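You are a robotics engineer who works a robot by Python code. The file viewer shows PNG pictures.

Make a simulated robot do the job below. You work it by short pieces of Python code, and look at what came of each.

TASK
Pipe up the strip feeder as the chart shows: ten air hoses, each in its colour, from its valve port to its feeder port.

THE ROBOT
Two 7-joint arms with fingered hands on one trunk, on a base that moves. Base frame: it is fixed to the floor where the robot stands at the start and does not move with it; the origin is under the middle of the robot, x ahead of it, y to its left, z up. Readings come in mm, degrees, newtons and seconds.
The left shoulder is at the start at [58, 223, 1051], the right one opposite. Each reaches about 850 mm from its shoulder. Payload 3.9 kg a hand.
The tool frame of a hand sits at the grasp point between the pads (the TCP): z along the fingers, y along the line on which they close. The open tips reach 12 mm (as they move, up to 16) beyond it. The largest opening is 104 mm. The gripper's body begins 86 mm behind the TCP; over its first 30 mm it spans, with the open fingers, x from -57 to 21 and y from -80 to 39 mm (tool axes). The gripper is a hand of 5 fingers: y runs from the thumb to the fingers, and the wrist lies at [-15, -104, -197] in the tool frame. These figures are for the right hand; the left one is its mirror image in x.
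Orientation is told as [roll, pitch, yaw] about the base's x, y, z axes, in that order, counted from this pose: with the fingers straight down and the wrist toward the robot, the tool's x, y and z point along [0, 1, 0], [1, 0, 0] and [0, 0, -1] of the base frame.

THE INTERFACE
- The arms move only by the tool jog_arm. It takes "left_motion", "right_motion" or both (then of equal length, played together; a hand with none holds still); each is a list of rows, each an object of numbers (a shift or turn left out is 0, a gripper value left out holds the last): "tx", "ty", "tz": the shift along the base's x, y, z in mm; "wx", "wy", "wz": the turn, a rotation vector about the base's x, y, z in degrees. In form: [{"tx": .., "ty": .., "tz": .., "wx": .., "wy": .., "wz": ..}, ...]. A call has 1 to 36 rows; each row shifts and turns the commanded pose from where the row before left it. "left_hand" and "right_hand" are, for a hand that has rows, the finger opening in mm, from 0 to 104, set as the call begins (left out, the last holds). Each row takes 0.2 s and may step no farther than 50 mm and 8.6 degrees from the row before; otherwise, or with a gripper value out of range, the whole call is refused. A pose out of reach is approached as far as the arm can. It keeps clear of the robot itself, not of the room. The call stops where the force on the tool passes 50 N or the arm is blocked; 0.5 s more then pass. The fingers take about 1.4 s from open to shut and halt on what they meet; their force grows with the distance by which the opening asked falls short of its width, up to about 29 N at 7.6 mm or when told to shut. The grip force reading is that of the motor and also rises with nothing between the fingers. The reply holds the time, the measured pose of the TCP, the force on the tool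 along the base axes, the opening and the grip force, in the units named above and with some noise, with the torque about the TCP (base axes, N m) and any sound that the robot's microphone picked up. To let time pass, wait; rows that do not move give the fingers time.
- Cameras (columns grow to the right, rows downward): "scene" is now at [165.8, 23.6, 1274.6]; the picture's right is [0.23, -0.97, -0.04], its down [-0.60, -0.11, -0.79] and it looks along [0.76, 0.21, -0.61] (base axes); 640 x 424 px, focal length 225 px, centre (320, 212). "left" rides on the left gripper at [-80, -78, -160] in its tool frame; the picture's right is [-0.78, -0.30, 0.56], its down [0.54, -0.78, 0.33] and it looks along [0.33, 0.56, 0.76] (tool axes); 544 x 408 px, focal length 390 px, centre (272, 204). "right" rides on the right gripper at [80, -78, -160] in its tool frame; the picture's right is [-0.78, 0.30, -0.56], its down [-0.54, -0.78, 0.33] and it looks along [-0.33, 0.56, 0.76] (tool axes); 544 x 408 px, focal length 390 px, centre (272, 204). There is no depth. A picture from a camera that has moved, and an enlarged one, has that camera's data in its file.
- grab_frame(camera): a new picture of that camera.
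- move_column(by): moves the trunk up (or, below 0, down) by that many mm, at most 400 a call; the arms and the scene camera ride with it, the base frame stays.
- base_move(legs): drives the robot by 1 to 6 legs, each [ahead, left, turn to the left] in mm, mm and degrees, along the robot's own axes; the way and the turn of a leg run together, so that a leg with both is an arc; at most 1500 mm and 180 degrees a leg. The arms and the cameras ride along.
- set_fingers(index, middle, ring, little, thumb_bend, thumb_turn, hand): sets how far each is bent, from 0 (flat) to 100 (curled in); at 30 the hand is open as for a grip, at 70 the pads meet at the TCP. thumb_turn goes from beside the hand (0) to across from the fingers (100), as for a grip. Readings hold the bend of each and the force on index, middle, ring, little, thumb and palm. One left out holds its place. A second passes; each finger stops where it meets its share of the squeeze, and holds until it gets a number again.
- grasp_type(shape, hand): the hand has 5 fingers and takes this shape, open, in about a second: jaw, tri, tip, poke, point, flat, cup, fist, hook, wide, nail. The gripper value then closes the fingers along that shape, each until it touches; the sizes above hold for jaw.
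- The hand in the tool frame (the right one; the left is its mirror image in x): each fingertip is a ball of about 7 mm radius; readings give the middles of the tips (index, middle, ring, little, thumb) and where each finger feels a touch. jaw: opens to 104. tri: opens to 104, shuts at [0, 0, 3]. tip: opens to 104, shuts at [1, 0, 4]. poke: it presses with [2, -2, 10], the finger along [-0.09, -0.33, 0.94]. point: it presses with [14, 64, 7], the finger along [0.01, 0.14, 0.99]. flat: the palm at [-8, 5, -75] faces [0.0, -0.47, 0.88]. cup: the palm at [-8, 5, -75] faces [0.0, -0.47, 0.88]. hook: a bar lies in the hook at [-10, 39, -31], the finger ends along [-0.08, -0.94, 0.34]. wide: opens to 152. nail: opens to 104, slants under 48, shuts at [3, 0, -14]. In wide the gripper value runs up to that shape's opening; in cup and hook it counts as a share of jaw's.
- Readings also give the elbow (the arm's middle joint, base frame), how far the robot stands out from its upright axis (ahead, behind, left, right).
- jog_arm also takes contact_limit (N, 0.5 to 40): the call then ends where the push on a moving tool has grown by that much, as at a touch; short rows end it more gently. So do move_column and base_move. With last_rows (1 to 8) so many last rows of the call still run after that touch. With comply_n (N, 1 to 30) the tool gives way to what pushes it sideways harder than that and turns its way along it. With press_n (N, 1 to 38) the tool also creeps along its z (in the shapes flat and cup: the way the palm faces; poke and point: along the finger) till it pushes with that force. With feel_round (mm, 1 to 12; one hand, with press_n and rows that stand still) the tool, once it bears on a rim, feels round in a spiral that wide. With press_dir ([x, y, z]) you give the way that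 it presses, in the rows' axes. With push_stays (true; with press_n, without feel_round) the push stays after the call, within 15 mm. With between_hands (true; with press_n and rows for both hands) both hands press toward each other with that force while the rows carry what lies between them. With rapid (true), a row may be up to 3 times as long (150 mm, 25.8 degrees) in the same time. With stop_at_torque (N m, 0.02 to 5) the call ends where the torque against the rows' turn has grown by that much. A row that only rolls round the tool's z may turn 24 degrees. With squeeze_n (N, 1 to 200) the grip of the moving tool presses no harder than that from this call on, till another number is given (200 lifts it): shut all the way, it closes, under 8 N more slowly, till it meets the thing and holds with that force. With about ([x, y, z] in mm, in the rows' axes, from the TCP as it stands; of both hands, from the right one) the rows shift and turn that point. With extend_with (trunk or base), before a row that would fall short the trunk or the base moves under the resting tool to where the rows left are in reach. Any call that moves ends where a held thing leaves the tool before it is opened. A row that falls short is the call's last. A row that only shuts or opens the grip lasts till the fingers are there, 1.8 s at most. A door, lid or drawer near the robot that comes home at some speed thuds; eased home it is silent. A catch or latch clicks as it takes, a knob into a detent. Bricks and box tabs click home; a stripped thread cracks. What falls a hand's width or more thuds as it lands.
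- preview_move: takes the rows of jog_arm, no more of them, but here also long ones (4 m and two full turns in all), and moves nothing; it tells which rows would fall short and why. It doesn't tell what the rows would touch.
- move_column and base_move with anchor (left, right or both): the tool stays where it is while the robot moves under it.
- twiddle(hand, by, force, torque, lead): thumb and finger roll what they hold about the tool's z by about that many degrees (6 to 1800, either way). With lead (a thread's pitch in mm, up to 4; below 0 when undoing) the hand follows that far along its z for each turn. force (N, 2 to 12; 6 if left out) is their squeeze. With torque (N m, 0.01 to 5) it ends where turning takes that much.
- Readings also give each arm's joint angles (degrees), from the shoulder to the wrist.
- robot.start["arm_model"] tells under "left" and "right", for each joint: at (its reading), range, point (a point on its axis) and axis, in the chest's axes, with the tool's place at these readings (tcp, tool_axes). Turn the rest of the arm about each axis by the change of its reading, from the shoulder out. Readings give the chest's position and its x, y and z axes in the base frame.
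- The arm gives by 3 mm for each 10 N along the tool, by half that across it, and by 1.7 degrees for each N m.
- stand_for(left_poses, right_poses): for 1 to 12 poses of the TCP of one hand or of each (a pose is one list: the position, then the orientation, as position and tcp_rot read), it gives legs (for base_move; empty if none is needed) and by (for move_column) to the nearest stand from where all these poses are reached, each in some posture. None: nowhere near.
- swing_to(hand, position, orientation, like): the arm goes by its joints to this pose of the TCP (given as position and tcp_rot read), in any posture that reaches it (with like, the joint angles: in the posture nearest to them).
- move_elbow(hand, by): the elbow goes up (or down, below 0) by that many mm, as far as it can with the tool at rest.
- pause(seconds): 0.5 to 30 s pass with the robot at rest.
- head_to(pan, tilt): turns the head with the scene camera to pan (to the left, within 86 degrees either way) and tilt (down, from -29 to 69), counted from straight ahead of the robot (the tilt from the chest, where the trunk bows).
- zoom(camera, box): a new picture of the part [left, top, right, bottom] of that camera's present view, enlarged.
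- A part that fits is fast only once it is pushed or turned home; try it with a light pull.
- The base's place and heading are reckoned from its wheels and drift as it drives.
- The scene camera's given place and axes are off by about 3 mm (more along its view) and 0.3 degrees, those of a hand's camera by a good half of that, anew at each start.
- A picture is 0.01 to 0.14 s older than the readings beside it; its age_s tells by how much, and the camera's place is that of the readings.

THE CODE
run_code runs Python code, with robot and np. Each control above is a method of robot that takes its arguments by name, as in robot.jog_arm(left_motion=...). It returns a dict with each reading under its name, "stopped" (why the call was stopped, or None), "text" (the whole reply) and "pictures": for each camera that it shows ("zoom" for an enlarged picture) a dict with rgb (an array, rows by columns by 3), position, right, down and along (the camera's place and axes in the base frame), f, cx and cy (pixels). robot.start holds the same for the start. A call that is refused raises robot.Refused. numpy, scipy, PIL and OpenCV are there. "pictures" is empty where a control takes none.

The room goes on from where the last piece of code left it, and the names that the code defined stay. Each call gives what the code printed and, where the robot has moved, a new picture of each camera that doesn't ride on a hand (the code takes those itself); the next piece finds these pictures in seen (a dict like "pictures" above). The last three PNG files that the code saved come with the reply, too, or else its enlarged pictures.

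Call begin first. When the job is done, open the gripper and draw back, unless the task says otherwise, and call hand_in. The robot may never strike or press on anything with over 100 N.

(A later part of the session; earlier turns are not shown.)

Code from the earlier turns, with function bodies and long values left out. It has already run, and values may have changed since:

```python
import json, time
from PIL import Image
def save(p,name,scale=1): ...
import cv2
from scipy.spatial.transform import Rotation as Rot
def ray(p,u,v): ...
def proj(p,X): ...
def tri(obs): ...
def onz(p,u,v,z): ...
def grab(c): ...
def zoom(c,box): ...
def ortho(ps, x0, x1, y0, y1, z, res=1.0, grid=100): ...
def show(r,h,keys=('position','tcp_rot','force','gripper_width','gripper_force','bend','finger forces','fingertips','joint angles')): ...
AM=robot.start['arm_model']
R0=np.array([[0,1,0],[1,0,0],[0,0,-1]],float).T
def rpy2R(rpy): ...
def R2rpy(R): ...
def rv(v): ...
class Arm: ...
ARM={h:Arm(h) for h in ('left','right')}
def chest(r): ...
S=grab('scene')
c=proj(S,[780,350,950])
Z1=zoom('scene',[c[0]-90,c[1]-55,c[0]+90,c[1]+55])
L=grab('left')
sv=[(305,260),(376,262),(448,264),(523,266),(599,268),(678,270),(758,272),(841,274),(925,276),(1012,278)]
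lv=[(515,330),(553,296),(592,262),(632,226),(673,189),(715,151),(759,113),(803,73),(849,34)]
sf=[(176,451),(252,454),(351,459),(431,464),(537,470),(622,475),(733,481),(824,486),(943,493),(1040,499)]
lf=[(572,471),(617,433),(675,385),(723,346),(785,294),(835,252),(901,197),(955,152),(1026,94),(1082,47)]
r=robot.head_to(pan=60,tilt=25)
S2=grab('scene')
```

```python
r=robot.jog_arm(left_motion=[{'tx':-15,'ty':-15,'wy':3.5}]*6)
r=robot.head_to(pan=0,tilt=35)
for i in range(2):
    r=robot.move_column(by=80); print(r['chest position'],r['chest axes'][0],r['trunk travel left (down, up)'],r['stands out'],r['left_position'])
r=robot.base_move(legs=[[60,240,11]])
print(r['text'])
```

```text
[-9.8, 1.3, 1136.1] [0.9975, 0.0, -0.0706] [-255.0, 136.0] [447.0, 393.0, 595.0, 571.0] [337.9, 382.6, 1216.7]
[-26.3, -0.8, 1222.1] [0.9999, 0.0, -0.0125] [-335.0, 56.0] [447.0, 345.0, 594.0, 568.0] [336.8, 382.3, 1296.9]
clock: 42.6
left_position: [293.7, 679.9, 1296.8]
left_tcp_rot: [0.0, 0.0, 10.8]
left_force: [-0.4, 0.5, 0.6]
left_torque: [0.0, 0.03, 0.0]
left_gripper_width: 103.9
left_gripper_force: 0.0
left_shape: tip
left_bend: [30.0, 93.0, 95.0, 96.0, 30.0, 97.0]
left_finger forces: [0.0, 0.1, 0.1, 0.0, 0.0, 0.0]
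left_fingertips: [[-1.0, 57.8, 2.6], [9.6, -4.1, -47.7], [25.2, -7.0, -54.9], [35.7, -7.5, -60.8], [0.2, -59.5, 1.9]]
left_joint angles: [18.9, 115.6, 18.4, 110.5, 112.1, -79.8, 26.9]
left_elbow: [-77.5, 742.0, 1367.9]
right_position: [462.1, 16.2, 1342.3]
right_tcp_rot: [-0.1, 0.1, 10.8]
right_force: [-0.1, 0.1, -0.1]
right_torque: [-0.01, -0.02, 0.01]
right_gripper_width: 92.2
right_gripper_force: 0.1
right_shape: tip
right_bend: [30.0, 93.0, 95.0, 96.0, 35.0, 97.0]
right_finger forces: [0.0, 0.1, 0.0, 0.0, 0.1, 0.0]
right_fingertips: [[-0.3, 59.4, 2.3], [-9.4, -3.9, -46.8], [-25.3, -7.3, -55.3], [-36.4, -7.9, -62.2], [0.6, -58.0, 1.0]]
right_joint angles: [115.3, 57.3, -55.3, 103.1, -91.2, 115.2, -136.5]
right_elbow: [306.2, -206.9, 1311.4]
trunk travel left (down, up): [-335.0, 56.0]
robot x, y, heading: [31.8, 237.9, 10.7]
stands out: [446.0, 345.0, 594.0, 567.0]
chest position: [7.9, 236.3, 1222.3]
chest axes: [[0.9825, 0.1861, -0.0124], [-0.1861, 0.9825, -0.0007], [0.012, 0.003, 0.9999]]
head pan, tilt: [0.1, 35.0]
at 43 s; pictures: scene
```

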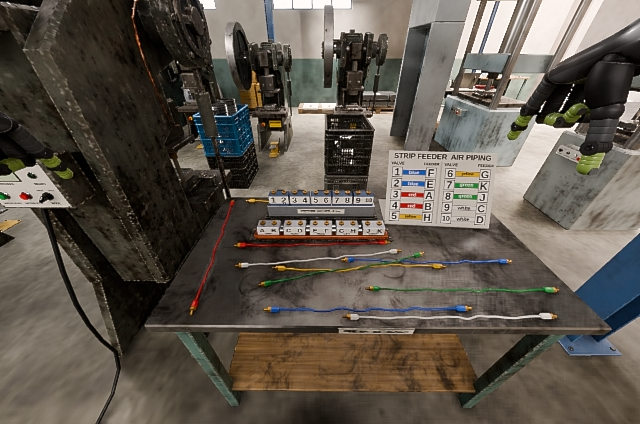

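```python
TA=11.0; RT=rv([0,0,TA])
def T2B(p): return RT@np.asarray(p,float)
def B2T(p): return RT.T@np.asarray(p,float)
def Rz(a): return rv([0,0,a])
def toolR(yaw,tilt):
    # table frame. yaw: direction of tool y from X_t. tilt>0: fingers point toward tool +x(yawed left)
    return Rz(yaw)@rv([tilt,0,0])@R0
print(toolR(0,45)[:,2])
rng=np.random.default_rng(0)
def best_ik(h,p,R,c,C,n=8,q0=None):
    A=ARM[h]; pc=C.T@(p-c); Rc=C.T@R; best=None
    seeds=[A.q0] + ([q0] if q0 is not None else []) + [A.rng[:,0]+(0.15+0.7*rng.random(7))*(A.rng[:,1]-A.rng[:,0]) for _ in range(n)]
    for s in seeds:
        q,ep,er=A.ik(pc,Rc,s,iters=40,center=0.3)
        if ep<2 and er<1:
            m=np.min(np.minimum(q-A.rng[:,0],A.rng[:,1]-q))
            if best is None or m>best[0]: best=(m,q,c+C@A.fk(q)[2][3])
    return best
t0=time.time()
c=np.array([130,225,1222.]);C=np.eye(3)
for name,p in [('pick',[600,225,875]),('feeder',[828,225,950]),('valve',[964,225,1000])]:
    for tilt in (45,-45):
        print(name,tilt,end=': ')
        for yaw in range(-90,181,30):
            b=best_ik('right',np.array(p,float),toolR(yaw,tilt),c,C,n=4)
            print(yaw,'-' if b is None else int(b[0]),end=' | ')
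        print()
print(time.time()-t0)
```

```text
[ 0.   0.7 -0.7]
pick 45: -90 10 | -60 15 | -30 29 | 0 35 | 30 42 | 60 38 | 90 7 | 120 - | 150 - | 180 - | 
pick -45: -90 - | -60 - | -30 - | 0 9 | 30 17 | 60 32 | 90 30 | 120 41 | 150 54 | 180 30 | 
feeder 45: -90 3 | -60 23 | -30 38 | 0 38 | 30 - | 60 - | 90 - | 120 - | 150 - | 180 - | 
feeder -45: -90 - | -60 - | -30 - | 0 - | 30 17 | 60 31 | 90 40 | 120 31 | 150 - | 180 - | 
valve 45: -90 - | -60 - | -30 - | 0 - | 30 - | 60 - | 90 - | 120 - | 150 - | 180 - | 
valve -45: -90 - | -60 - | -30 - | 0 - | 30 - | 60 - | 90 - | 120 - | 150 - | 180 - | 
6.234107732772827
at 43 s; pictures: none, as the robot has not moved
```

```python
ST={'r':r}
def upd(r):
    if 'left_position' in r: ST['r']=r
    if r.get('stopped'): print('STOPPED:',r['stopped'])
    for k in r:
        if 'sound' in k or 'heard' in k: print('SOUND',k,r[k])
    return r
def pose(h,r=None):
    r=r or ST['r']; return B2T(r[h+'_position']),RT.T@rpy2R(r[h+'_tcp_rot'])
def rows_between(p0,R0_,p1,R1,step=30,astep=7,n=None):
    w=np.degrees(Rot.from_matrix(R1@R0_.T).as_rotvec()); d=np.asarray(p1,float)-p0
    if n is None: n=int(max(1,np.ceil(np.linalg.norm(d)/step),np.ceil(np.linalg.norm(w)/astep)))
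    d=T2B(d)/n; w=T2B(w)/n
    return [dict(tx=d[0],ty=d[1],tz=d[2],wx=w[0],wy=w[1],wz=w[2]) for _ in range(n)]
def fl(rows): return [{k:float(v) for k,v in x.items()} for x in rows]
def jog(h,rows,hand=None,**kw):
    rows=fl(rows); r=None
    for i in range(0,len(rows),36):
        a={h+'_motion':rows[i:i+36]}
        if hand is not None: a[h+'_hand']=float(hand)
        r=upd(robot.jog_arm(**a,**kw))
        if r['stopped']: break
    return r
def prev(h,rows):
    return robot.preview_move(**{h+'_motion':fl(rows)})
def move(h,p=None,R=None,step=30,astep=7,hand=None,**kw):
    p0,R0_=pose(h); p=p0 if p is None else np.asarray(p,float); R=R0_ if R is None else R
    r=jog(h,rows_between(p0,R0_,p,R,step,astep),hand=hand,**kw)
    p1,R1=pose(h); ep=np.linalg.norm(p1-p); er=np.degrees(Rot.from_matrix(R1@R.T).magnitude())
    if (ep>5 or er>2) and not r['stopped']: print('SHORT',h,p1-p,round(er,1))
    return r
def rel(h,d,step=30,**kw):
    n=int(max(1,np.ceil(np.linalg.norm(d)/step))); d=T2B(d)/n
    return jog(h,[dict(tx=d[0],ty=d[1],tz=d[2])]*n,**kw)
def toT(p):
    q=dict(p)
    for k in ('position','right','down','along'): q[k]=B2T(p[k])
    return q
def grab(c): return toT(robot.grab_frame(camera=c)['pictures'][c])
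def zoom(c,box): return toT(robot.zoom(camera=c,box=[float(b) for b in box])['pictures']['zoom'])
def stat():
    r=ST['r']
    for h in ('left','right'):
        p,R=pose(h); print(h,p,'y',np.round(R[:,1]*100),'z',np.round(R[:,2]*100),'w',r[h+'_gripper_width'],'F',r[h+'_gripper_force'],'q',np.round(r[h+'_joint angles']),'el',B2T(r[h+'_elbow']).round())
    b=r['robot x, y, heading']; print('base',B2T([b[0],b[1],0])[:2],round(b[2]-TA,1),'chest',B2T(r['chest position']),'out',r['stands out'],'t',r['clock'])
stat()
p0,Rc=pose('right')
pv=prev('right',rows_between(p0,Rc,[330,-330,1200],toolR(120,0))); print(pv['text'])
```

```text
left [ 418.   611.4 1296.8] y [100.  -0.   0.] z [   0.    0. -100.] w 103.9 F 0.0 q [ 19. 116.  18. 110. 112. -80.  27.] el [  66.  743. 1368.]
right [ 456.7  -72.3 1342.3] y [100.  -0.  -0.] z [  -0.   -0. -100.] w 92.2 F 0.1 q [ 115.   57.  -55.  103.  -91.  115. -136.] el [ 261. -262. 1311.]
base [ 76.6 227.5] -0.3 chest [  52.8  230.5 1222.3] out [446.0, 345.0, 594.0, 567.0] t 42.6
right hand would fall short: row 5, 6, 7, 8, 9, 10, 11, 12, 13, 14, 15, 16, 17, 18 (row 5: joint 6, 7 at its end (1 is at the shoulder); short by 6.0 mm and 2.0 degrees; another posture of the arm reaches the last pose; with extend_with the robot looks for a place from which the rows are in reach)
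right fingertips at the last pose, as now bent (base frame): [[349.0, -218.0, 1199.0], [397.0, -260.0, 1248.0], [411.0, -252.0, 1256.0], [420.0, -245.0, 1263.0], [426.0, -307.0, 1200.0]]
at 45 s; pictures: scene
```

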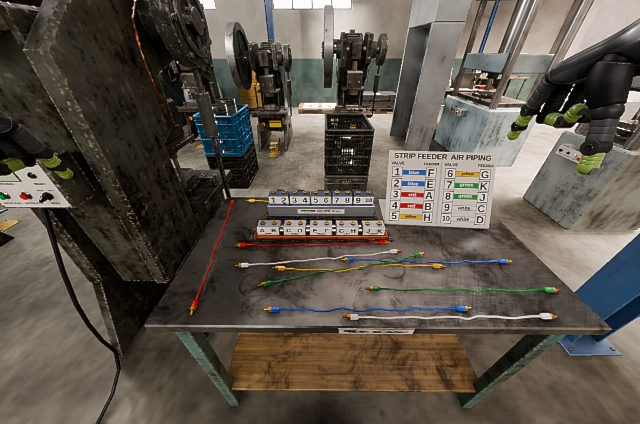

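```python
def chest_at(bx,by,z):
    zs=[1058.6,1136.1,1222.1,1278]; xs=[19.5,-8,-24.5,-26]; ps=[9.5,4.05,0.7,0]
    return np.array([bx+np.interp(z,zs,xs),by,z]), rv([0,np.interp(z,zs,ps),0])
def all_ik(h,p,R,c,C,n=6,br=-1):
    A=ARM[h]; pc=C.T@(np.array(p,float)-c); Rc=C.T@R; best=None
    for k in range(n):
        s=np.array([rng.uniform(20,130),rng.uniform(10,110),rng.uniform(-80,30),rng.uniform(30,110),rng.uniform(-150,150),br*70,rng.uniform(-120,120)])
        q,ep,er=A.ik(pc,Rc,s,iters=40,center=0.3)
        if ep<2 and er<1 and q[5]*br>-15:
            m=np.min(np.minimum(q-A.rng[:,0],A.rng[:,1]-q))
            if best is None or m>best[0]: best=(m,q,c+C@A.fk(q)[2][3])
    return best
c,C=chest_at(200,225,1100)
for name,p,yaw,tilt in [('pickA',[600,225,875],0,40),('pickA',[600,225,875],45,40),('pickB',[600,0,875],0,-40),('pickB',[600,-200,875],0,-40),('feedA',[828,225,950],90,-50),('feedA',[828,225,950],45,-50),('feedB',[828,225,950],0,50),('feedB',[828,225,950],-45,50),('feedB',[828,225,950],-70,50),('valveA',[964,225,1000],20,-50),('valveA',[964,225,1000],45,-50),('valveA',[964,225,1000],90,-50),('valveB',[964,100,1000],0,50),('valveB',[964,225,1000],-30,50),('valveB',[964,225,1000],-70,50)]:
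    print(name,p,yaw,tilt)
    for br in (-1,1):
        b=all_ik('right',p,toolR(yaw,tilt),c,C,br=br)
        print('    ',br,'-' if b is None else (int(b[0]),b[1].round().astype(int).tolist(),b[2].round().astype(int).tolist()))
def P6(p,R): return [float(x) for x in np.r_[T2B(p),R2rpy(RT@R)]]
for X in (1000,1060,1120,1200):
    s=robot.stand_for(right_poses=[P6([X,225,1000],toolR(0,50))]); print(X,s['text'])
```

```text
pickA [600, 225, 875] 0 40
     -1 (8, [74, 45, -85, 135, 29, -61, 113], [474, -215, 1003])
     1 (8, [55, 40, -64, 135, -150, 69, -82], [444, -198, 927])
pickA [600, 225, 875] 45 40
     -1 (33, [62, 40, -61, 111, 90, -56, 25], [465, -198, 956])
     1 (17, [61, 40, -60, 111, -90, 56, -155], [464, -196, 952])
pickB [600, 0, 875] 0 -40
     -1 (9, [120, 27, -128, 134, 57, -100, 93], [523, -136, 1203])
     1 (9, [120, 27, -129, 134, -123, 100, -86], [523, -135, 1205])
pickB [600, -200, 875] 0 -40
     -1 (7, [80, 81, -86, 136, 27, -90, 45], [310, -321, 1077])
     1 (7, [103, 81, -111, 136, -152, 89, -132], [315, -320, 1096])
feedA [828, 225, 950] 90 -50
     -1 (49, [87, 29, -78, 94, 57, -43, -35], [537, -140, 1048])
     1 (34, [70, 22, -53, 94, -130, 58, 132], [526, -106, 966])
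feedA [828, 225, 950] 45 -50
     -1 (33, [95, 11, -89, 88, 30, -80, 20], [570, -40, 1085])
     1 -
feedB [828, 225, 950] 0 50
     -1 (55, [83, 33, -74, 87, 69, -39, 74], [523, -160, 1032])
     1 (52, [82, 33, -74, 87, -111, 39, -107], [523, -160, 1030])
feedB [828, 225, 950] -45 50
     -1 (27, [54, 5, -41, 99, -4, -87, 104], [497, -13, 887])
     1 (22, [114, 17, -117, 99, -141, 66, -13], [550, -79, 1182])
feedB [828, 225, 950] -70 50
     -1 (12, [54, -11, -40, 88, -31, -101, 114], [489, 73, 890])
     1 (26, [113, 3, -117, 88, -128, 87, 0], [561, 0, 1182])
valveA [964, 225, 1000] 20 -50
     -1 -
     1 -
valveA [964, 225, 1000] 45 -50
     -1 (18, [97, -5, -80, 42, 36, -59, -5], [569, 47, 1103])
     1 (3, [92, -6, -66, 42, -155, 62, 169], [567, 55, 1079])
valveA [964, 225, 1000] 90 -50
     -1 (29, [87, 7, -53, 48, 71, -51, -78], [569, -22, 1053])
     1 (34, [103, 11, -96, 48, -69, 33, 102], [567, -43, 1131])
valveB [964, 100, 1000] 0 50
     -1 (28, [88, 16, -43, 30, 87, -58, 16], [562, -76, 1062])
     1 (7, [89, 17, -48, 30, -88, 57, -164], [561, -79, 1066])
valveB [964, 225, 1000] -30 50
     -1 (30, [79, 7, -48, 60, 29, -58, 88], [560, -26, 1012])
     1 (37, [104, 14, -100, 60, -122, 39, -66], [565, -60, 1132])
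valveB [964, 225, 1000] -70 50
     -1 (15, [88, -7, -64, 45, 9, -82, 133], [564, 60, 1057])
     1 (16, [107, -6, -110, 45, -127, 72, -29], [563, 55, 1147])
1000 legs: [[150.0, 0.0, 0.0], [0.0, 0.0, 30.0]]
by: -200.0
1060 legs: [[150.0, -75.0, 0.0], [0.0, 0.0, 60.0]]
by: -200.0
1120 legs: [[150.0, -75.0, 0.0], [0.0, 0.0, 60.0]]
by: -200.0
1200 legs: None
by: None
at 47 s; pictures: scene
```

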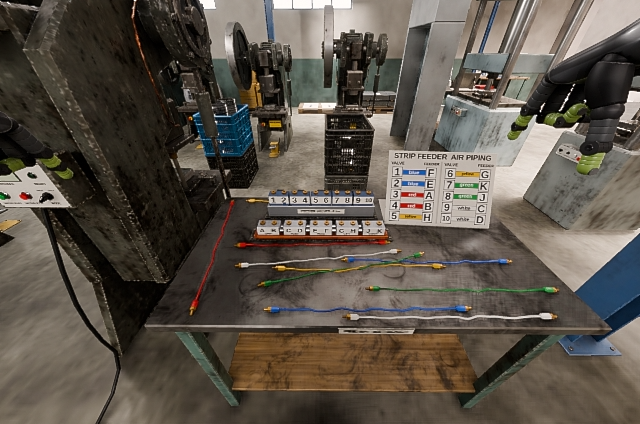

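```python
t0=time.time()
def chestT(r=None):
    c,C=chest(r or ST['r']); return B2T(c),RT.T@C
def myik(h,p,R,seed=None,center=0.3):
    c,C=chestT(); A=ARM[h]
    seed=ST['r'][h+'_joint angles'] if seed is None else seed
    q,ep,er=A.ik(C.T@(np.array(p,float)-c),C.T@R,seed,iters=80,center=center)
    return q,ep,er,c+C@A.fk(q)[2][3]
def swing(h,p,R,like=None):
    a=P6(p,R); kw={} if like is None else {'like':[float(x) for x in like]}
    return upd(robot.swing_to(hand=h,position=a[:3],orientation=a[3:],**kw))
q,ep,er,el=myik('right',[520,-120,1230],toolR(20,10),[70,60,-60,110,80,-80,30]); print(q,ep,er,el)
r=swing('right',[520,-120,1230],toolR(20,10),q); stat()
r=upd(robot.move_column(by=-100)); stat()
print(time.time()-t0)
```

```text
[108.5  72.3 -75.1  96.1 103.6 -83.   11.2] 0.027170676327309542 0.006753146379433926 [ 200.4 -301.3 1262.9]
left [ 419.4  609.1 1299. ] y [100.  -0.   0.] z [   0.    0. -100.] w 103.9 F 0.1 q [ 19. 116.  18. 110. 112. -80.  27.] el [  64.  742. 1369.]
right [ 520.3 -120.  1228.8] y [94. 34.  0.] z [ -6.  17. -98.] w 92.2 F 0.0 q [104.  72. -69.  96. 102. -85.  12.] el [ 205. -300. 1256.]
base [ 76.6 227.4] -0.3 chest [  51.1  229.  1220. ] out [507.0, 346.0, 593.0, 596.0] t 55.1
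left [ 417.8  610.9 1198.4] y [100.  -0.   0.] z [   0.   -0. -100.] w 103.9 F 0.1 q [ 28. 113.  18. 112. 112. -84.  28.] el [  81.  745. 1246.]
right [ 520.  -119.8 1129.8] y [94. 34.  0.] z [ -6.  16. -98.] w 92.2 F 0.1 q [ 82.  67. -32. 100.  94. -98.  15.] el [ 248. -295. 1103.]
base [ 76.7 227.3] -0.3 chest [  76.2  228.8 1119.4] out [507.0, 401.0, 599.0, 594.0] t 57.0
5.941154718399048
at 57 s; pictures: scene
```

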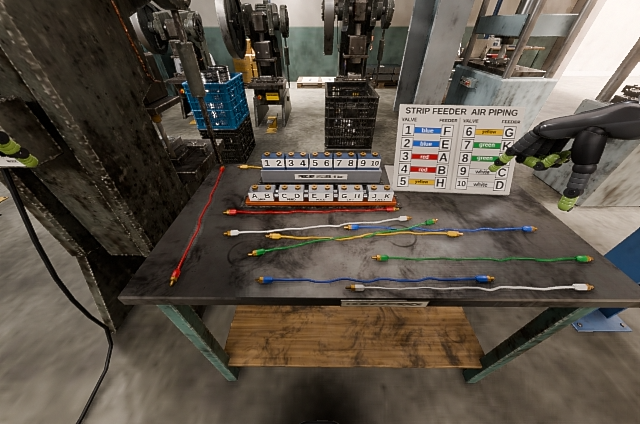

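```python
def zoomat(c,P,half,base=None):
    b=base or grab(c); u,v=proj(b,P); H,W=b['rgb'].shape[:2]; hh=half*H/W
    u=np.clip(u,half,W-half); v=np.clip(v,hh,H-hh)
    return zoom(c,[u-half,v-hh,u+half,v+hh])
r=move('right',[560,60,980],toolR(0,35),hand=34); stat()
S=grab('scene'); Rr=grab('right')
Za=zoomat('right',[576,60,872],60,Rr); Zs=zoomat('scene',[576,60,872],53,S)
save(Rr,'a.png');save(Za,'b.png',2);save(Zs,'c.png',2); print(Za['f'],Zs['f'])
```

```text
left [ 419.7  610.1 1197.1] y [100.  -0.   0.] z [   0.   -0. -100.] w 103.9 F 0.1 q [ 28. 113.  18. 113. 112. -84.  28.] el [  83.  750. 1244.]
right [560.7  60.4 980.3] y [100.   1.  -0.] z [ -1.  57. -82.] w 34.8 F 0.1 q [ 58.  59. -40. 120.  70. -65.  63.] el [ 263. -266. 1023.]
base [ 76.6 227.4] -0.3 chest [  76.3  229.2 1119.5] out [531.0, 401.0, 600.0, 576.0] t 61.4
1770.4 1356.2
at 61 s; pictures: scene, a.png, b.png, c.png
```

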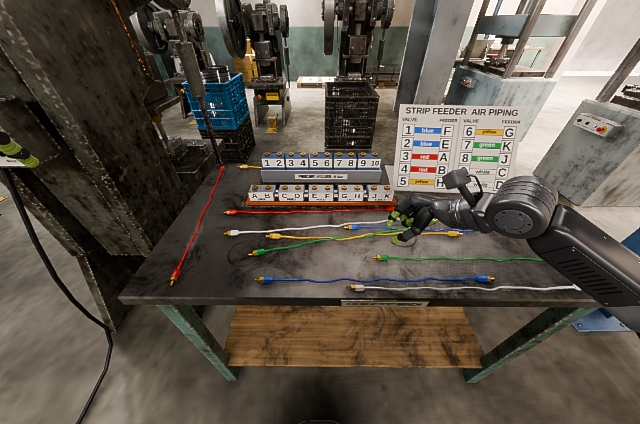

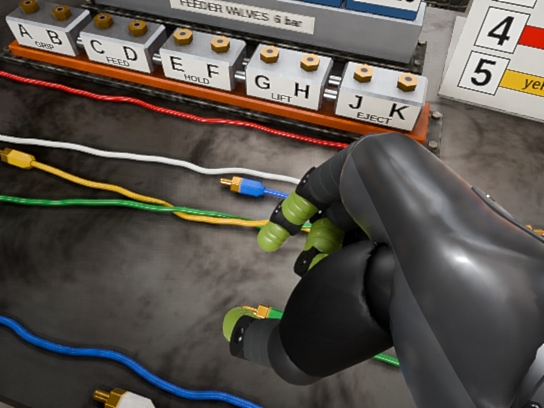

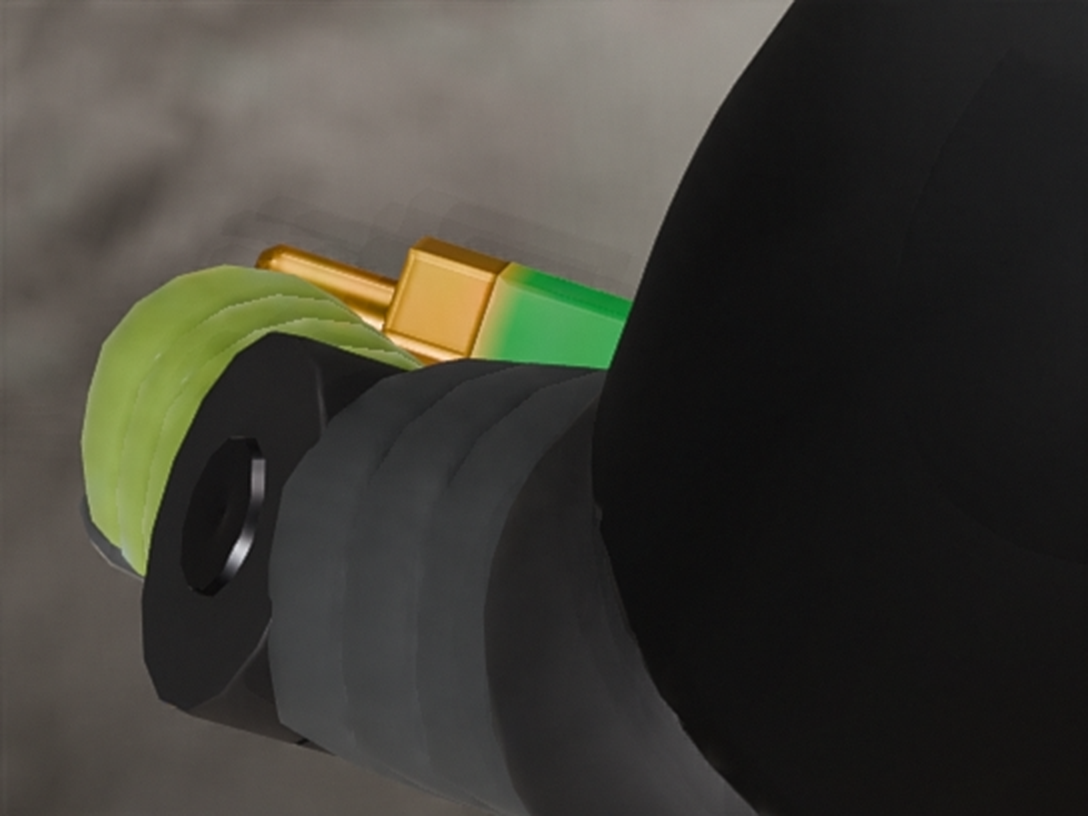

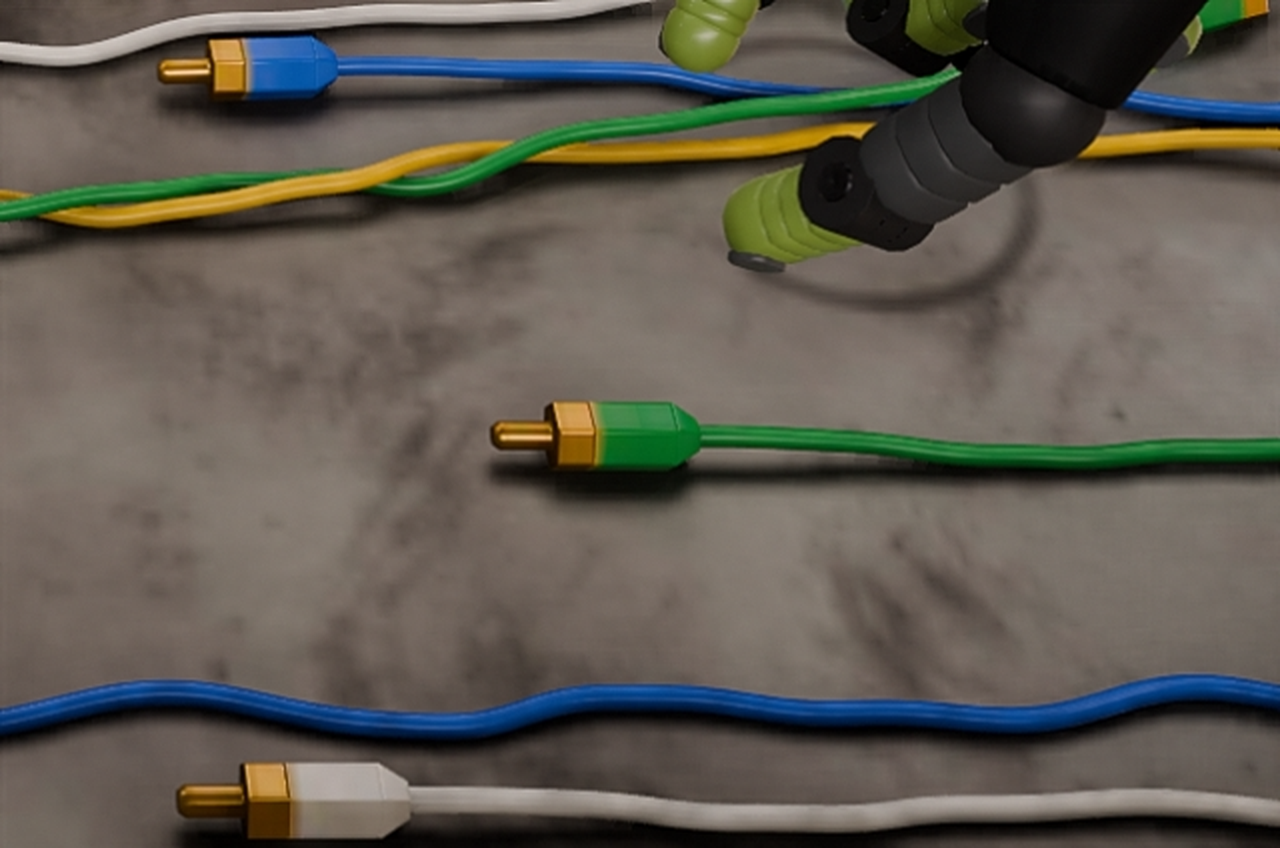

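```python
r=move('right',[545,20,930],toolR(0,35)); stat()
S=grab('scene'); Rr=grab('right')
Za=zoomat('right',[576,60,872],55,Rr); Zs=zoomat('scene',[576,60,872],53,S)
save(Za,'b.png',2);save(Zs,'c.png',2); print(Za['f'],Zs['f'])
```

```text
left [ 419.3  609.7 1197.3] y [100.  -0.   0.] z [   0.   -0. -100.] w 103.9 F 0.0 q [ 28. 113.  18. 113. 112. -84.  28.] el [  83.  750. 1244.]
right [543.5  19.4 929.6] y [100.   1.  -0.] z [ -1.  57. -82.] w 34.8 F 0.1 q [ 46.  68. -39. 120.  73. -53.  56.] el [ 211. -295. 1026.]
base [ 76.6 227.4] -0.3 chest [  76.   228.9 1119.5] out [516.0, 401.0, 599.0, 601.0] t 62.3
1931.4 1356.2
at 62 s; pictures: scene, b.png, c.png
```

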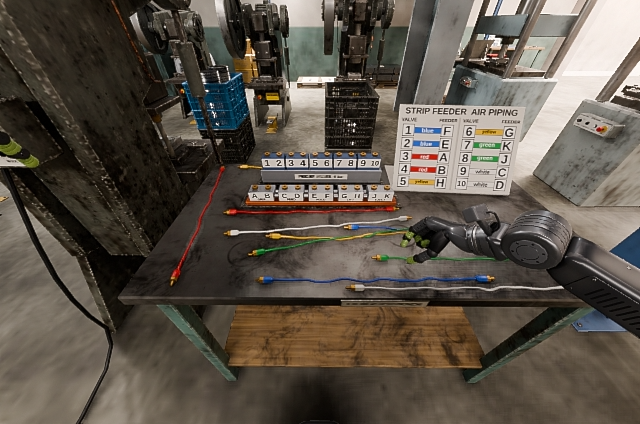

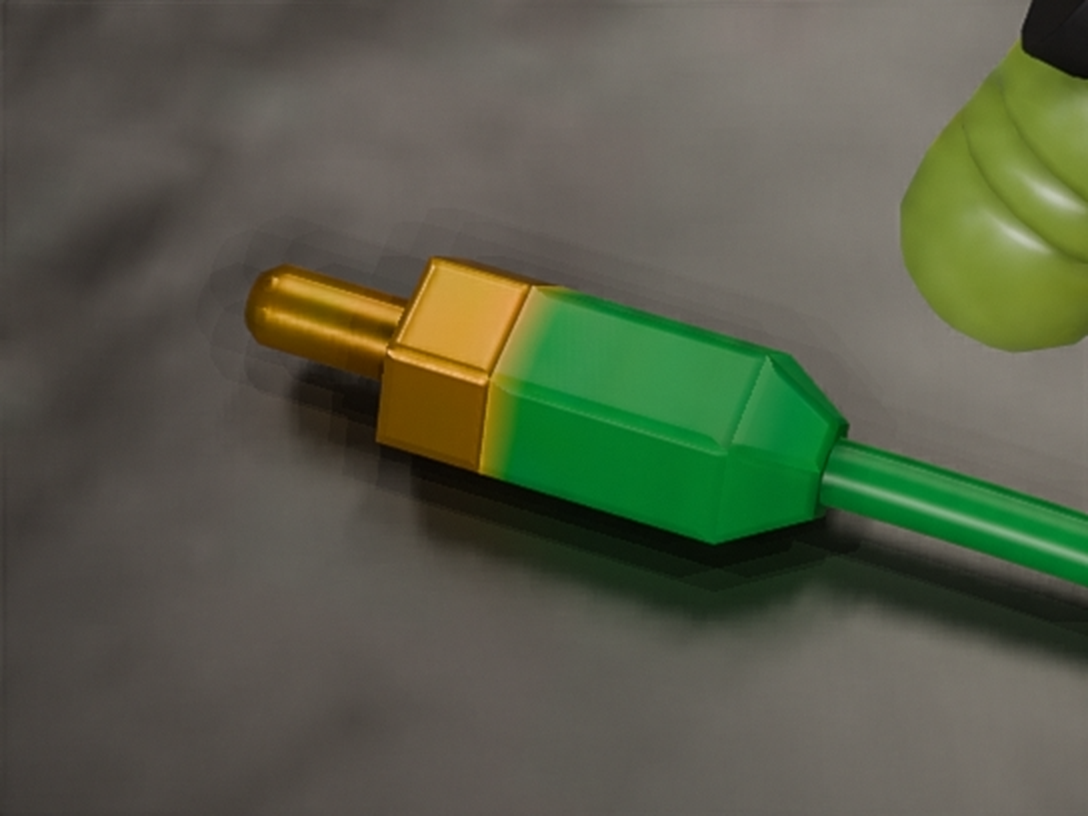

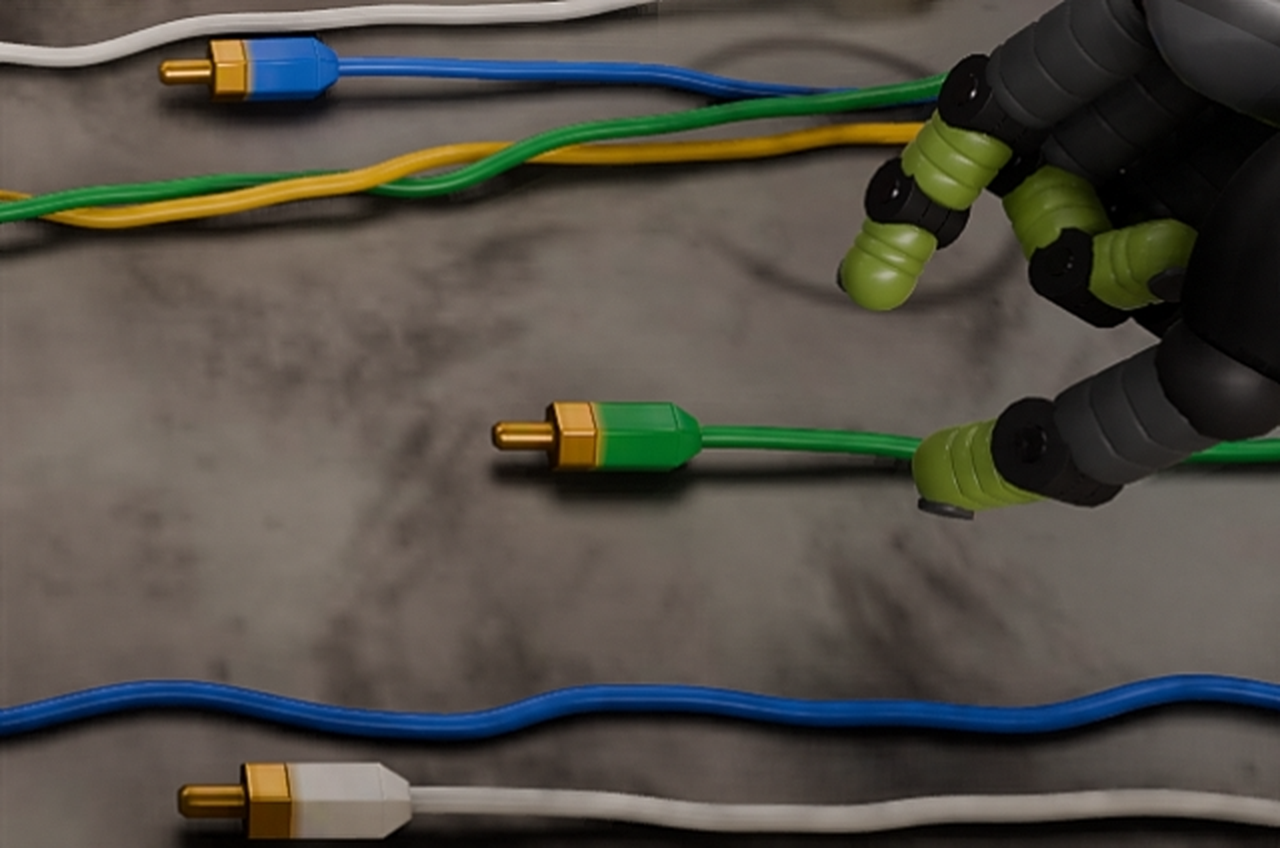

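```python
pa=[(246,302),(833,468),(388,350),(434,258),(490,375),(532,287),(725,450),(770,355),(377,441),(716,543)]
ps=[(493,436),(700,438),(561,432),(553,403),(598,432),(594,403),(678,430),(672,403),(557,466),(674,469)]
for a,b in zip(pa,ps):
    X,e=tri([(Za,a[0]/2,a[1]/2),(Zs,b[0]/2,b[1]/2)]); print(X,round(e[0],1))
r=move('right',[610,130,895],toolR(0,35))
r=rel('right',[0,0,-35],step=3,contact_limit=3); print(r['text'])
p,R=pose('right'); print([p+R@np.array(t) for t in r['right_fingertips']])
Rr=grab('right'); Zs=zoomat('scene',p+[0,-30,10],53); save(Zs,'c.png',2)
r=rel('right',[0,0,25])
```

```text
[584.4  88.2 857.4] 0.1
[584.2  42.5 857.4] 0.3
[581.1  74.8 863.1] 0.0
[589.4  74.8 862.6] 0.1
[580.9  66.8 863.5] 0.3
[588.   66.4 864.6] 0.2
[580.7  49.2 863.8] 0.2
[588.7  48.7 863.5] 0.0
[577.4  75.1 855.7] 0.1
[577.5  49.2 854.7] 0.1
clock: 67.3
left_position: [295.6, 679.4, 1196.9]
left_tcp_rot: [-0.1, -0.1, 10.9]
left_force: [-0.4, 0.7, 0.5]
left_torque: [-0.01, 0.0, 0.01]
left_gripper_width: 103.9
left_gripper_force: 0.0
left_shape: tip
left_bend: [30.0, 93.0, 95.0, 96.0, 30.0, 97.0]
left_finger forces: [0.1, 0.0, 0.0, 0.0, 0.0, 0.0]
left_fingertips: [[-1.0, 57.8, 2.6], [9.6, -4.1, -47.7], [25.2, -7.0, -54.9], [35.7, -7.5, -60.8], [0.2, -59.5, 1.9]]
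left_joint angles: [28.3, 112.8, 18.1, 112.7, 111.7, -84.4, 28.0]
left_elbow: [-61.9, 752.3, 1244.3]
right_position: [574.8, 244.3, 861.7]
right_tcp_rot: [34.8, -0.3, 10.8]
right_force: [0.1, 0.2, 2.9]
right_torque: [-0.04, 0.05, 0.03]
right_gripper_width: 35.2
right_gripper_force: 0.0
right_shape: tip
right_bend: [56.0, 93.0, 95.0, 96.0, 57.0, 100.0]
right_finger forces: [0.1, 0.0, 0.0, 0.1, 2.3, 0.0]
right_fingertips: [[0.0, 23.7, 3.7], [-9.4, -3.9, -46.8], [-25.3, -7.3, -55.3], [-37.4, -7.9, -60.4], [1.1, -25.0, 2.6]]
right_touch: [-, -, -, -, [-4.4, -26.9, 11.5]]
right_joint angles: [50.3, 43.1, -49.8, 107.8, 50.1, -56.0, 63.8]
right_elbow: [332.7, -147.2, 952.3]
right joints allow a turn about the tool's z of: [130.0, -190.0]
trunk travel left (down, up): [-235.0, 156.0]
robot x, y, heading: [31.8, 237.8, 10.7]
stands out: [581.0, 401.0, 600.0, 514.0]
chest position: [28.6, 239.4, 1120.3]
chest axes: [[0.9788, 0.1852, -0.0878], [-0.186, 0.9826, -0.0007], [0.0861, 0.017, 0.9961]]
head pan, tilt: [0.1, 35.0]
[array([634.6, 132.2, 858.8]), array([606.7,  95.7, 894.7]), array([603.2,  77.8, 892.6]), array([602.6,  65. , 889.9]), array([585.9, 132.6, 860.1])]
at 68 s; pictures: scene, c.png
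```

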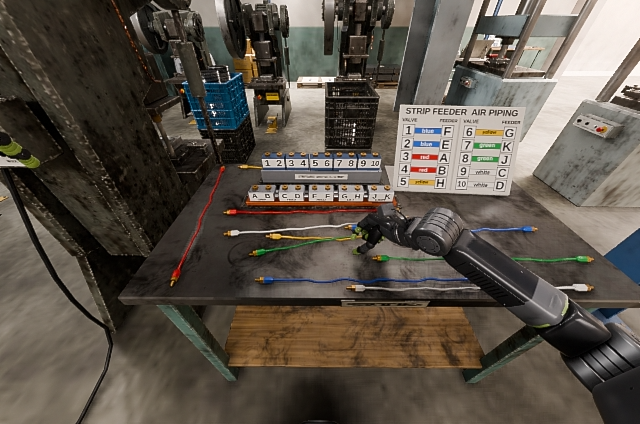

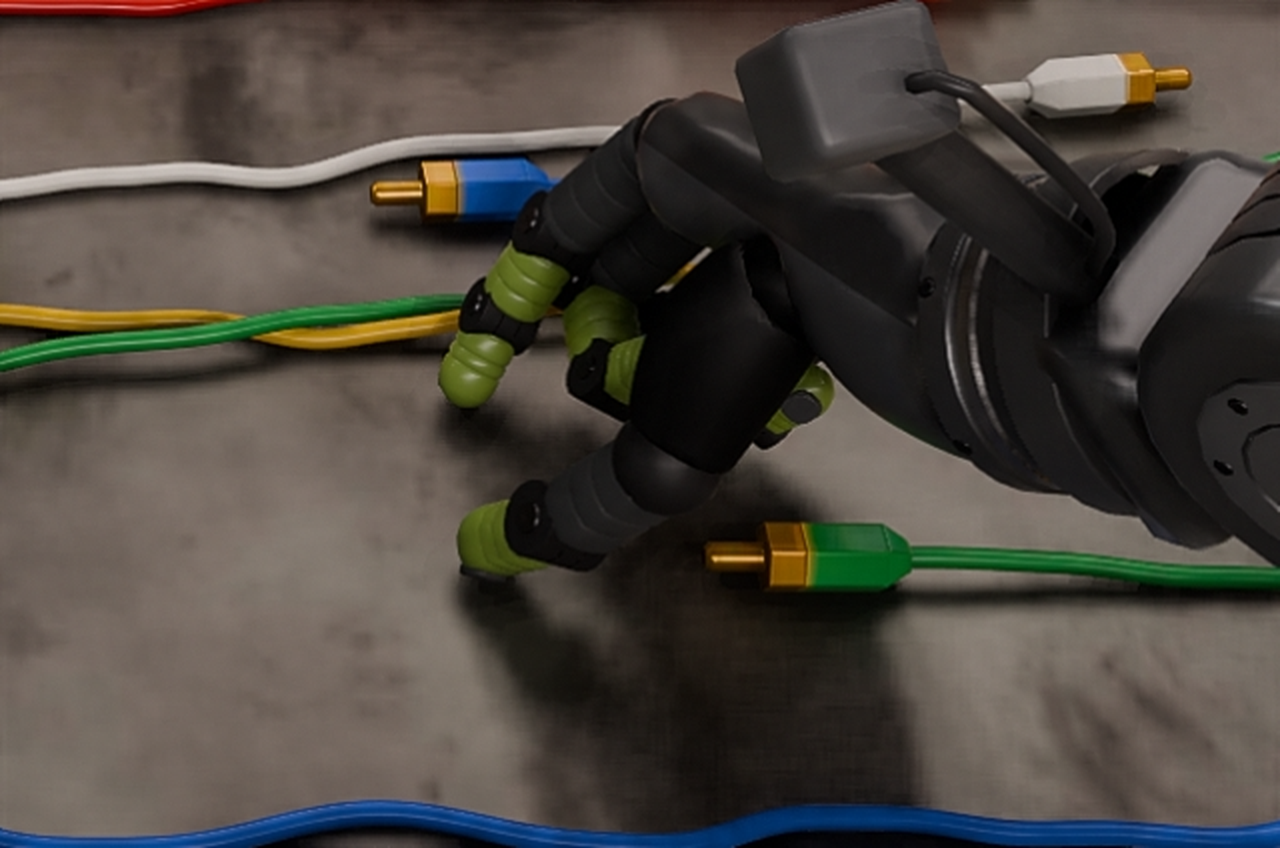

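```python
CAMT={'right':dict(p=np.array([80,-78,-160.]),r=np.array([-0.78,0.30,-0.56]),d=np.array([-0.54,-0.78,0.33]),a=np.array([-0.33,0.56,0.76])),
      'left':dict(p=np.array([-80,-78,-160.]),r=np.array([-0.78,-0.30,0.56]),d=np.array([0.54,-0.78,0.33]),a=np.array([0.33,0.56,0.76]))}
SG={'right':1,'left':-1}
def hR(h,yaw,tilt,pitch=0):
    # mirrored convention: for both hands yaw>0 turns inward, tilt>0 = index side up; pitch>0 lifts fingers toward tool y
    s=SG[h]; return Rz(s*yaw)@rv([s*tilt,0,0])@rv([0,-pitch,0])@R0
def lookpose(h,target,R,dist,uv=(-90,-60)):
    c=CAMT[h]; d=c['a']+c['r']*SG[h]*uv[0]/390+c['d']*uv[1]/390; d/=np.linalg.norm(d)
    return np.asarray(target,float)-R@(d*dist+c['p'])
def ok(h,p,R,**kw):
    p0,R0_=pose(h); rows=rows_between(p0,R0_,p,R,step=40,astep=8)
    if len(rows)>36: rows=rows_between(p0,R0_,p,R,n=36)
    t=prev(h,rows)['text']; return ('fall short' not in t),t.split('\n')[0]
r=move('right',[600,0,1080],hR('right',0,20))
for h in ('right',):
  for yaw,tilt,pitch,ty,dist in [(0,35,0,120,380),(0,10,0,200,380),(30,-10,0,200,380),(60,-30,0,250,380),(90,-45,0,250,380),(60,0,20,300,380),(-30,40,0,150,380),(20,10,25,250,380)]:
    R=hR(h,yaw,tilt,pitch); p=lookpose(h,[900,ty,940],R,dist); print(yaw,tilt,pitch,p,myik(h,p,R)[:2],ok(h,p,R))
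```

```text
0 35 0 [ 754.7   -9.5 1028.2] (array([ 82.8,  39. , -50.3,  63.1,  83.2, -66.9,  27.4]), np.float64(0.004540041152284578)) (True, 'every row is in reach')
0 10 0 [ 754.7  119.9 1074.6] (array([104.7,  21.7, -77.6,  61.7,  73. , -74.2,  43.7]), np.float64(0.00749049417741577)) (True, 'every row is in reach')
30 -10 0 [ 788.8  102.  1093.9] (array([106. ,  12.3, -71.6,  40.9,  73.8, -74.1,  -5.4]), np.float64(0.016570435867210746)) (True, 'every row is in reach')
60 -30 0 [ 805.6  136.8 1094.7] (array([101.8,  12.3, -66.5,  47.3,  71.7, -66.7, -36.6]), np.float64(0.011515879229107451)) (True, 'every row is in reach')
90 -45 0 [ 835.7  104.7 1082.9] (array([ 93.7,  15.1, -49.4,  40.8,  82.9, -64.5, -88.5]), np.float64(0.022772346075068665)) (True, 'every row is in reach')
60 0 20 [ 854.8  110.6 1028. ] (array([101.2,   2.4, -34.1,   5. ,  86.8, -67.2, -72.5]), np.float64(55.19966600853724)) (False, 'right hand would fall short: row 7, 8 (row 7: the arm is stretched; short by 6.0 mm and 1.0 degrees; no clear posture reaches the last pose from here; it does with the base 100.0 mm ahead and 0.0 to the left; with extend_with the robot looks for a place from which the rows are in reach)')
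-30 40 0 [ 705.8  104.2 1016.5] (array([ 80.5,  38.9, -62. , 100.1,  44.7, -72.2,  99.6]), np.float64(0.013619290534041232)) (True, 'every row is in reach')
20 10 25 [ 741.   120.7 1000.7] (array([ 73.5,  33.9, -54.1,  90.1,  47.4, -53.8,  35.7]), np.float64(0.0018600775312250062)) (True, 'every row is in reach')
at 70 s; pictures: scene
```

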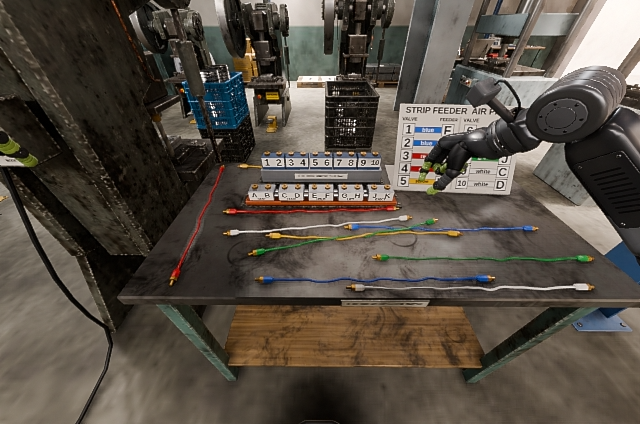

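```python
CAL=[]
def settle(t=0.5): return upd(robot.pause(seconds=t))
poses=[(0,35,0,160,380),(-30,40,0,170,380),(20,10,25,280,380),(0,10,0,200,380),(30,-10,0,220,380),(60,-30,0,280,400),(85,-45,0,280,420),(40,0,0,300,330),(0,20,10,300,330)]
def survey(h):
    for yaw,tilt,pitch,ty,dist in poses:
        if h=='left': ty=450-ty
        R=hR(h,yaw,tilt,pitch); p=lookpose(h,[900,ty,940],R,dist); p[2]=max(p[2],1020)
        o,t=ok(h,p,R)
        if not o: print('skip',p,t); continue
        move(h,p,R); settle()
        f=grab(h); CAL.append((h,f))
        for box in ([0,0,272,204],[272,0,544,204],[136,100,408,304],[0,204,272,408] if h=='right' else [272,204,544,408]):
            CAL.append((h,zoom(h,box)))
t0=time.time()
survey('right'); move('right',[560,-100,1120],hR('right',10,15))
move('left',[560,560,1120],hR('left',10,15))
survey('left'); move('left',[560,560,1120],hR('left',10,15))
for pan,tilt in [(0,35),(25,20),(-25,20),(0,5),(20,45),(-20,45),(0,28)]:
    upd(robot.head_to(pan=pan,tilt=tilt)); settle(); S=grab('scene')
    for y in (340,110): CAL.append(('scene',zoomat('scene',[900,y,940],60,S)))
print(len(CAL),time.time()-t0); stat()
fr=[p['rgb'] for h,p in CAL if h!='scene' and p['f']<400]
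fr=[cv2.resize(f,(272,204)) for f in fr]; fr+= [fr[0]*0]*(-len(fr)%5)
Image.fromarray(np.vstack([np.hstack(fr[i:i+5]) for i in range(0,len(fr),5)])).save('a.png')
```

```text
skip [ 849.   180.5 1046.2] right hand would fall short: row 6, 7, 8 (row 6: the arm is stretched; short by 12.0 mm and 7.0 degrees; no clear posture reaches the last pose from here; it does with the base 100.0 mm ahead and 0.0 to the left; it does with the tool turned by [3.0, -30.0, 0.0] degrees about the base axes; with extend_with the robot looks for a place from which the rows are in reach)
skip [ 754.7  330.1 1074.6] left hand would fall short: row 2, 3, 4 (row 2: joint 1, 2 at its end (1 is at the shoulder); short by 16.0 mm and 7.0 degrees; another posture of the arm reaches the last pose; with extend_with the robot looks for a place from which the rows are in reach)
skip [ 788.8  328.  1093.9] left hand would fall short: row 1, 2, 3, 4, 5 (row 1: joint 1, 2 at its end (1 is at the shoulder); short by 6.0 mm and 2.0 degrees; another posture of the arm reaches the last pose; with extend_with the robot looks for a place from which the rows are in reach)
skip [ 791.7  288.8 1108. ] left hand would fall short: row 2, 3, 4, 5, 6, 7, 8 (row 2: joint 1, 2 at its end (1 is at the shoulder); short by 14.0 mm and 7.0 degrees; another posture of the arm reaches the last pose; with extend_with the robot looks for a place from which the rows are in reach)
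skip [ 796.7  330.4 1103.9] left hand would fall short: row 5, 6, 7, 8, 9, 10, 11 (row 5: joint 1, 2 at its end (1 is at the shoulder); short by 6.0 mm and 4.0 degrees; another posture of the arm reaches the last pose; with extend_with the robot looks for a place from which the rows are in reach)
skip [ 849.   269.5 1046.2] left hand would fall short: row 1, 2, 3, 4, 5 (row 1: joint 1, 2 at its end (1 is at the shoulder); short by 17.0 mm and 5.0 degrees; no clear posture reaches the last pose from here; it does with the base 100.0 mm ahead and 0.0 to the left; it does with the tool turned by [8.0, -29.0, 0.0] degrees about the base axes; with extend_with the robot looks for a place from which the rows are in reach)
skip [ 767.4  234.1 1020. ] left hand would fall short: row 1, 2, 3 (row 1: joint 1, 2 at its end (1 is at the shoulder); short by 18.0 mm and 6.0 degrees; another posture of the arm reaches the last pose; with extend_with the robot looks for a place from which the rows are in reach)
69 110.0706992149353
left [ 560.9  557.  1123.5] y [ 98. -17.  -1.] z [ -5. -25. -97.] w 103.9 F 0.0 q [-31. 111.  58.  98. 112. -68.  22.] el [ 203.  754. 1214.]
right [ 559.8  -99.  1118.6] y [98. 18. -0.] z [ -5.  25. -97.] w 36.0 F 0.1 q [ 81.  62. -33.  98.  87. -95.  26.] el [ 273. -277. 1097.]
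base [ 76.6 227.4] -0.3 chest [  75.9  229.9 1120.5] out [546.0, 400.0, 595.0, 582.0] t 120.3
at 120 s; pictures: scene, a.png
```

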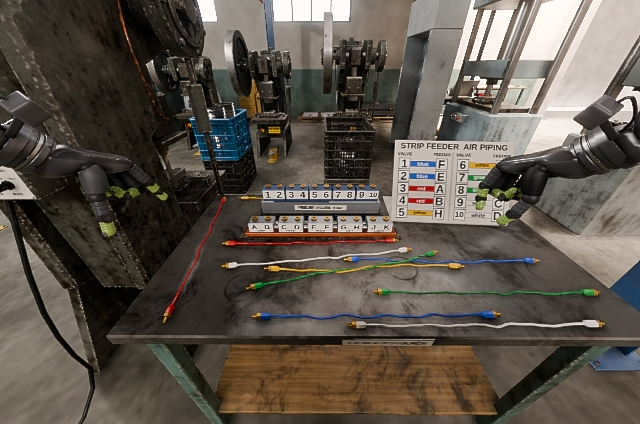

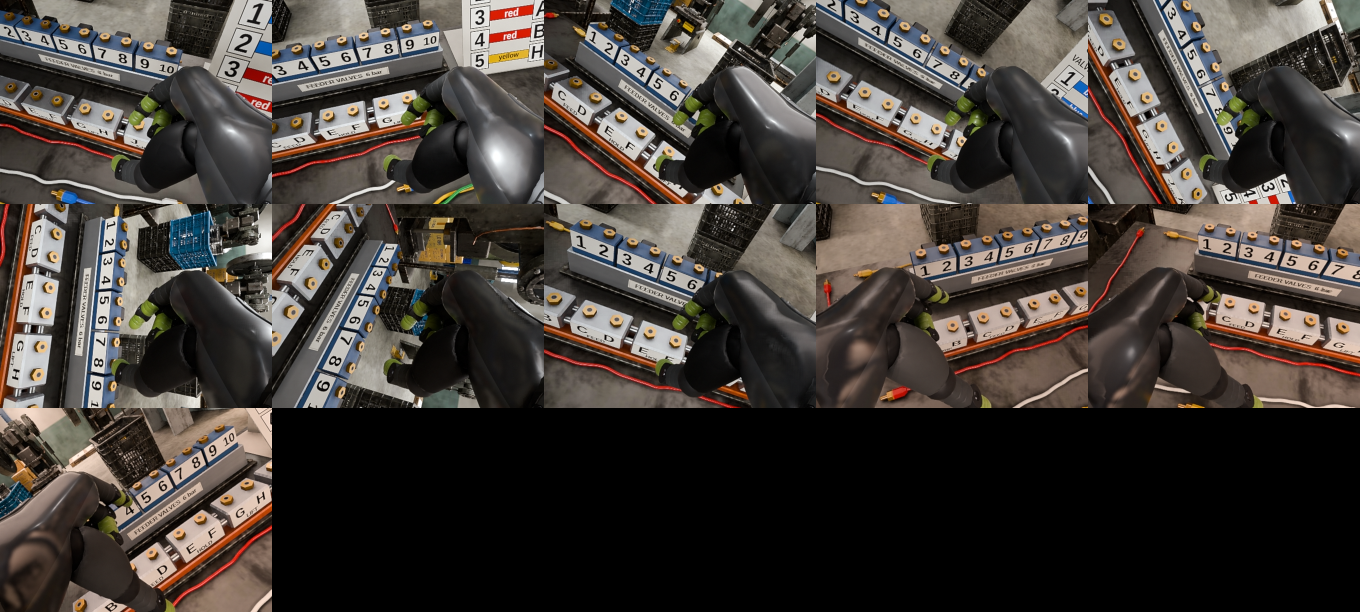

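```python
move('left',[540,560,1200],hR('left',10,15))
q,ep,er,el=myik('left',[540,560,1200],hR('left',10,15),[81,62,-33,98,87,-95,26]); print(q,ep,el)
r=swing('left',[540,560,1200],hR('left',10,15),q); stat()
move('left',[560,560,1120],hR('left',10,15),hand=34)
poses=[(0,10,0,200,380),(30,-10,0,220,380),(60,-30,0,280,400),(85,-45,0,280,420),(0,20,10,300,330)]
survey('left'); move('left',[560,560,1120],hR('left',10,15)); stat()
save(CAL[3][1],'a.png',2)
```

```text
[127.6  67.7 -81.2  91.3 105.2 -88.4  25.2] 0.05217106853059718 [ 236.4  745.5 1196.2]
Traceback (most recent call last):
  File "code19", line 4, in <module>
    r=swing('left',[540,560,1200],hR('left',10,15),q); stat()
  File "code13", line 12, in swing
    return upd(robot.swing_to(hand=h,position=a[:3],orientation=a[3:],**kw))
               ~~~~~~~~~~~~~~^^^^^^^^^^^^^^^^^^^^^^^^^^^^^^^^^^^^^^^^^^^^^^
Refused: it found no way there; nothing moved
at 121 s; pictures: scene
```

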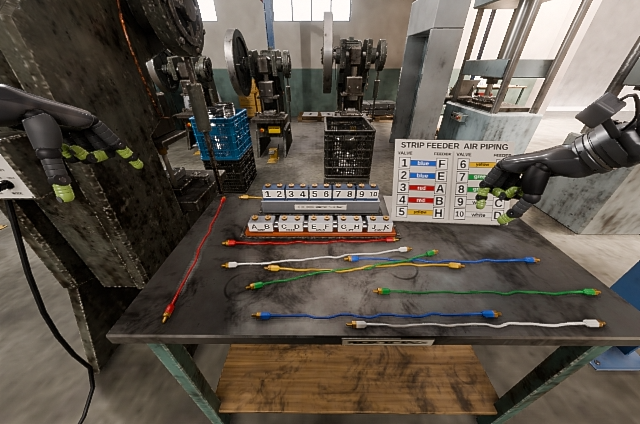

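```python
stat()
r=upd(robot.move_elbow(hand='left',by=-150)); stat()
```

```text
left [ 539.5  561.1 1198.7] y [ 98. -17.   0.] z [ -4. -25. -97.] w 103.9 F 0.0 q [-25. 114.  63.  92. 116. -78.  21.] el [ 202.  742. 1243.]
right [ 559.8  -99.1 1118.8] y [98. 18. -0.] z [ -5.  25. -97.] w 36.0 F 0.1 q [ 81.  62. -33.  98.  87. -96.  26.] el [ 277. -278. 1094.]
base [ 76.6 227.4] -0.3 chest [  76.   229.5 1119.2] out [532.0, 401.0, 585.0, 582.0] t 121.4
left [ 539.9  561.3 1199.2] y [ 98. -17.   1.] z [ -4. -25. -97.] w 103.9 F 0.1 q [-63. 114. 114.  91. 101. -94.  26.] el [ 251.  745. 1176.]
right [ 559.7  -99.1 1118.9] y [98. 18. -0.] z [ -5.  26. -97.] w 36.0 F 0.0 q [ 82.  62. -34.  98.  87. -96.  26.] el [ 277. -278. 1094.]
base [ 76.6 227.4] -0.3 chest [  77.8  228.8 1115.4] out [532.0, 402.0, 585.0, 582.0] t 123.3
at 123 s; pictures: scene
```

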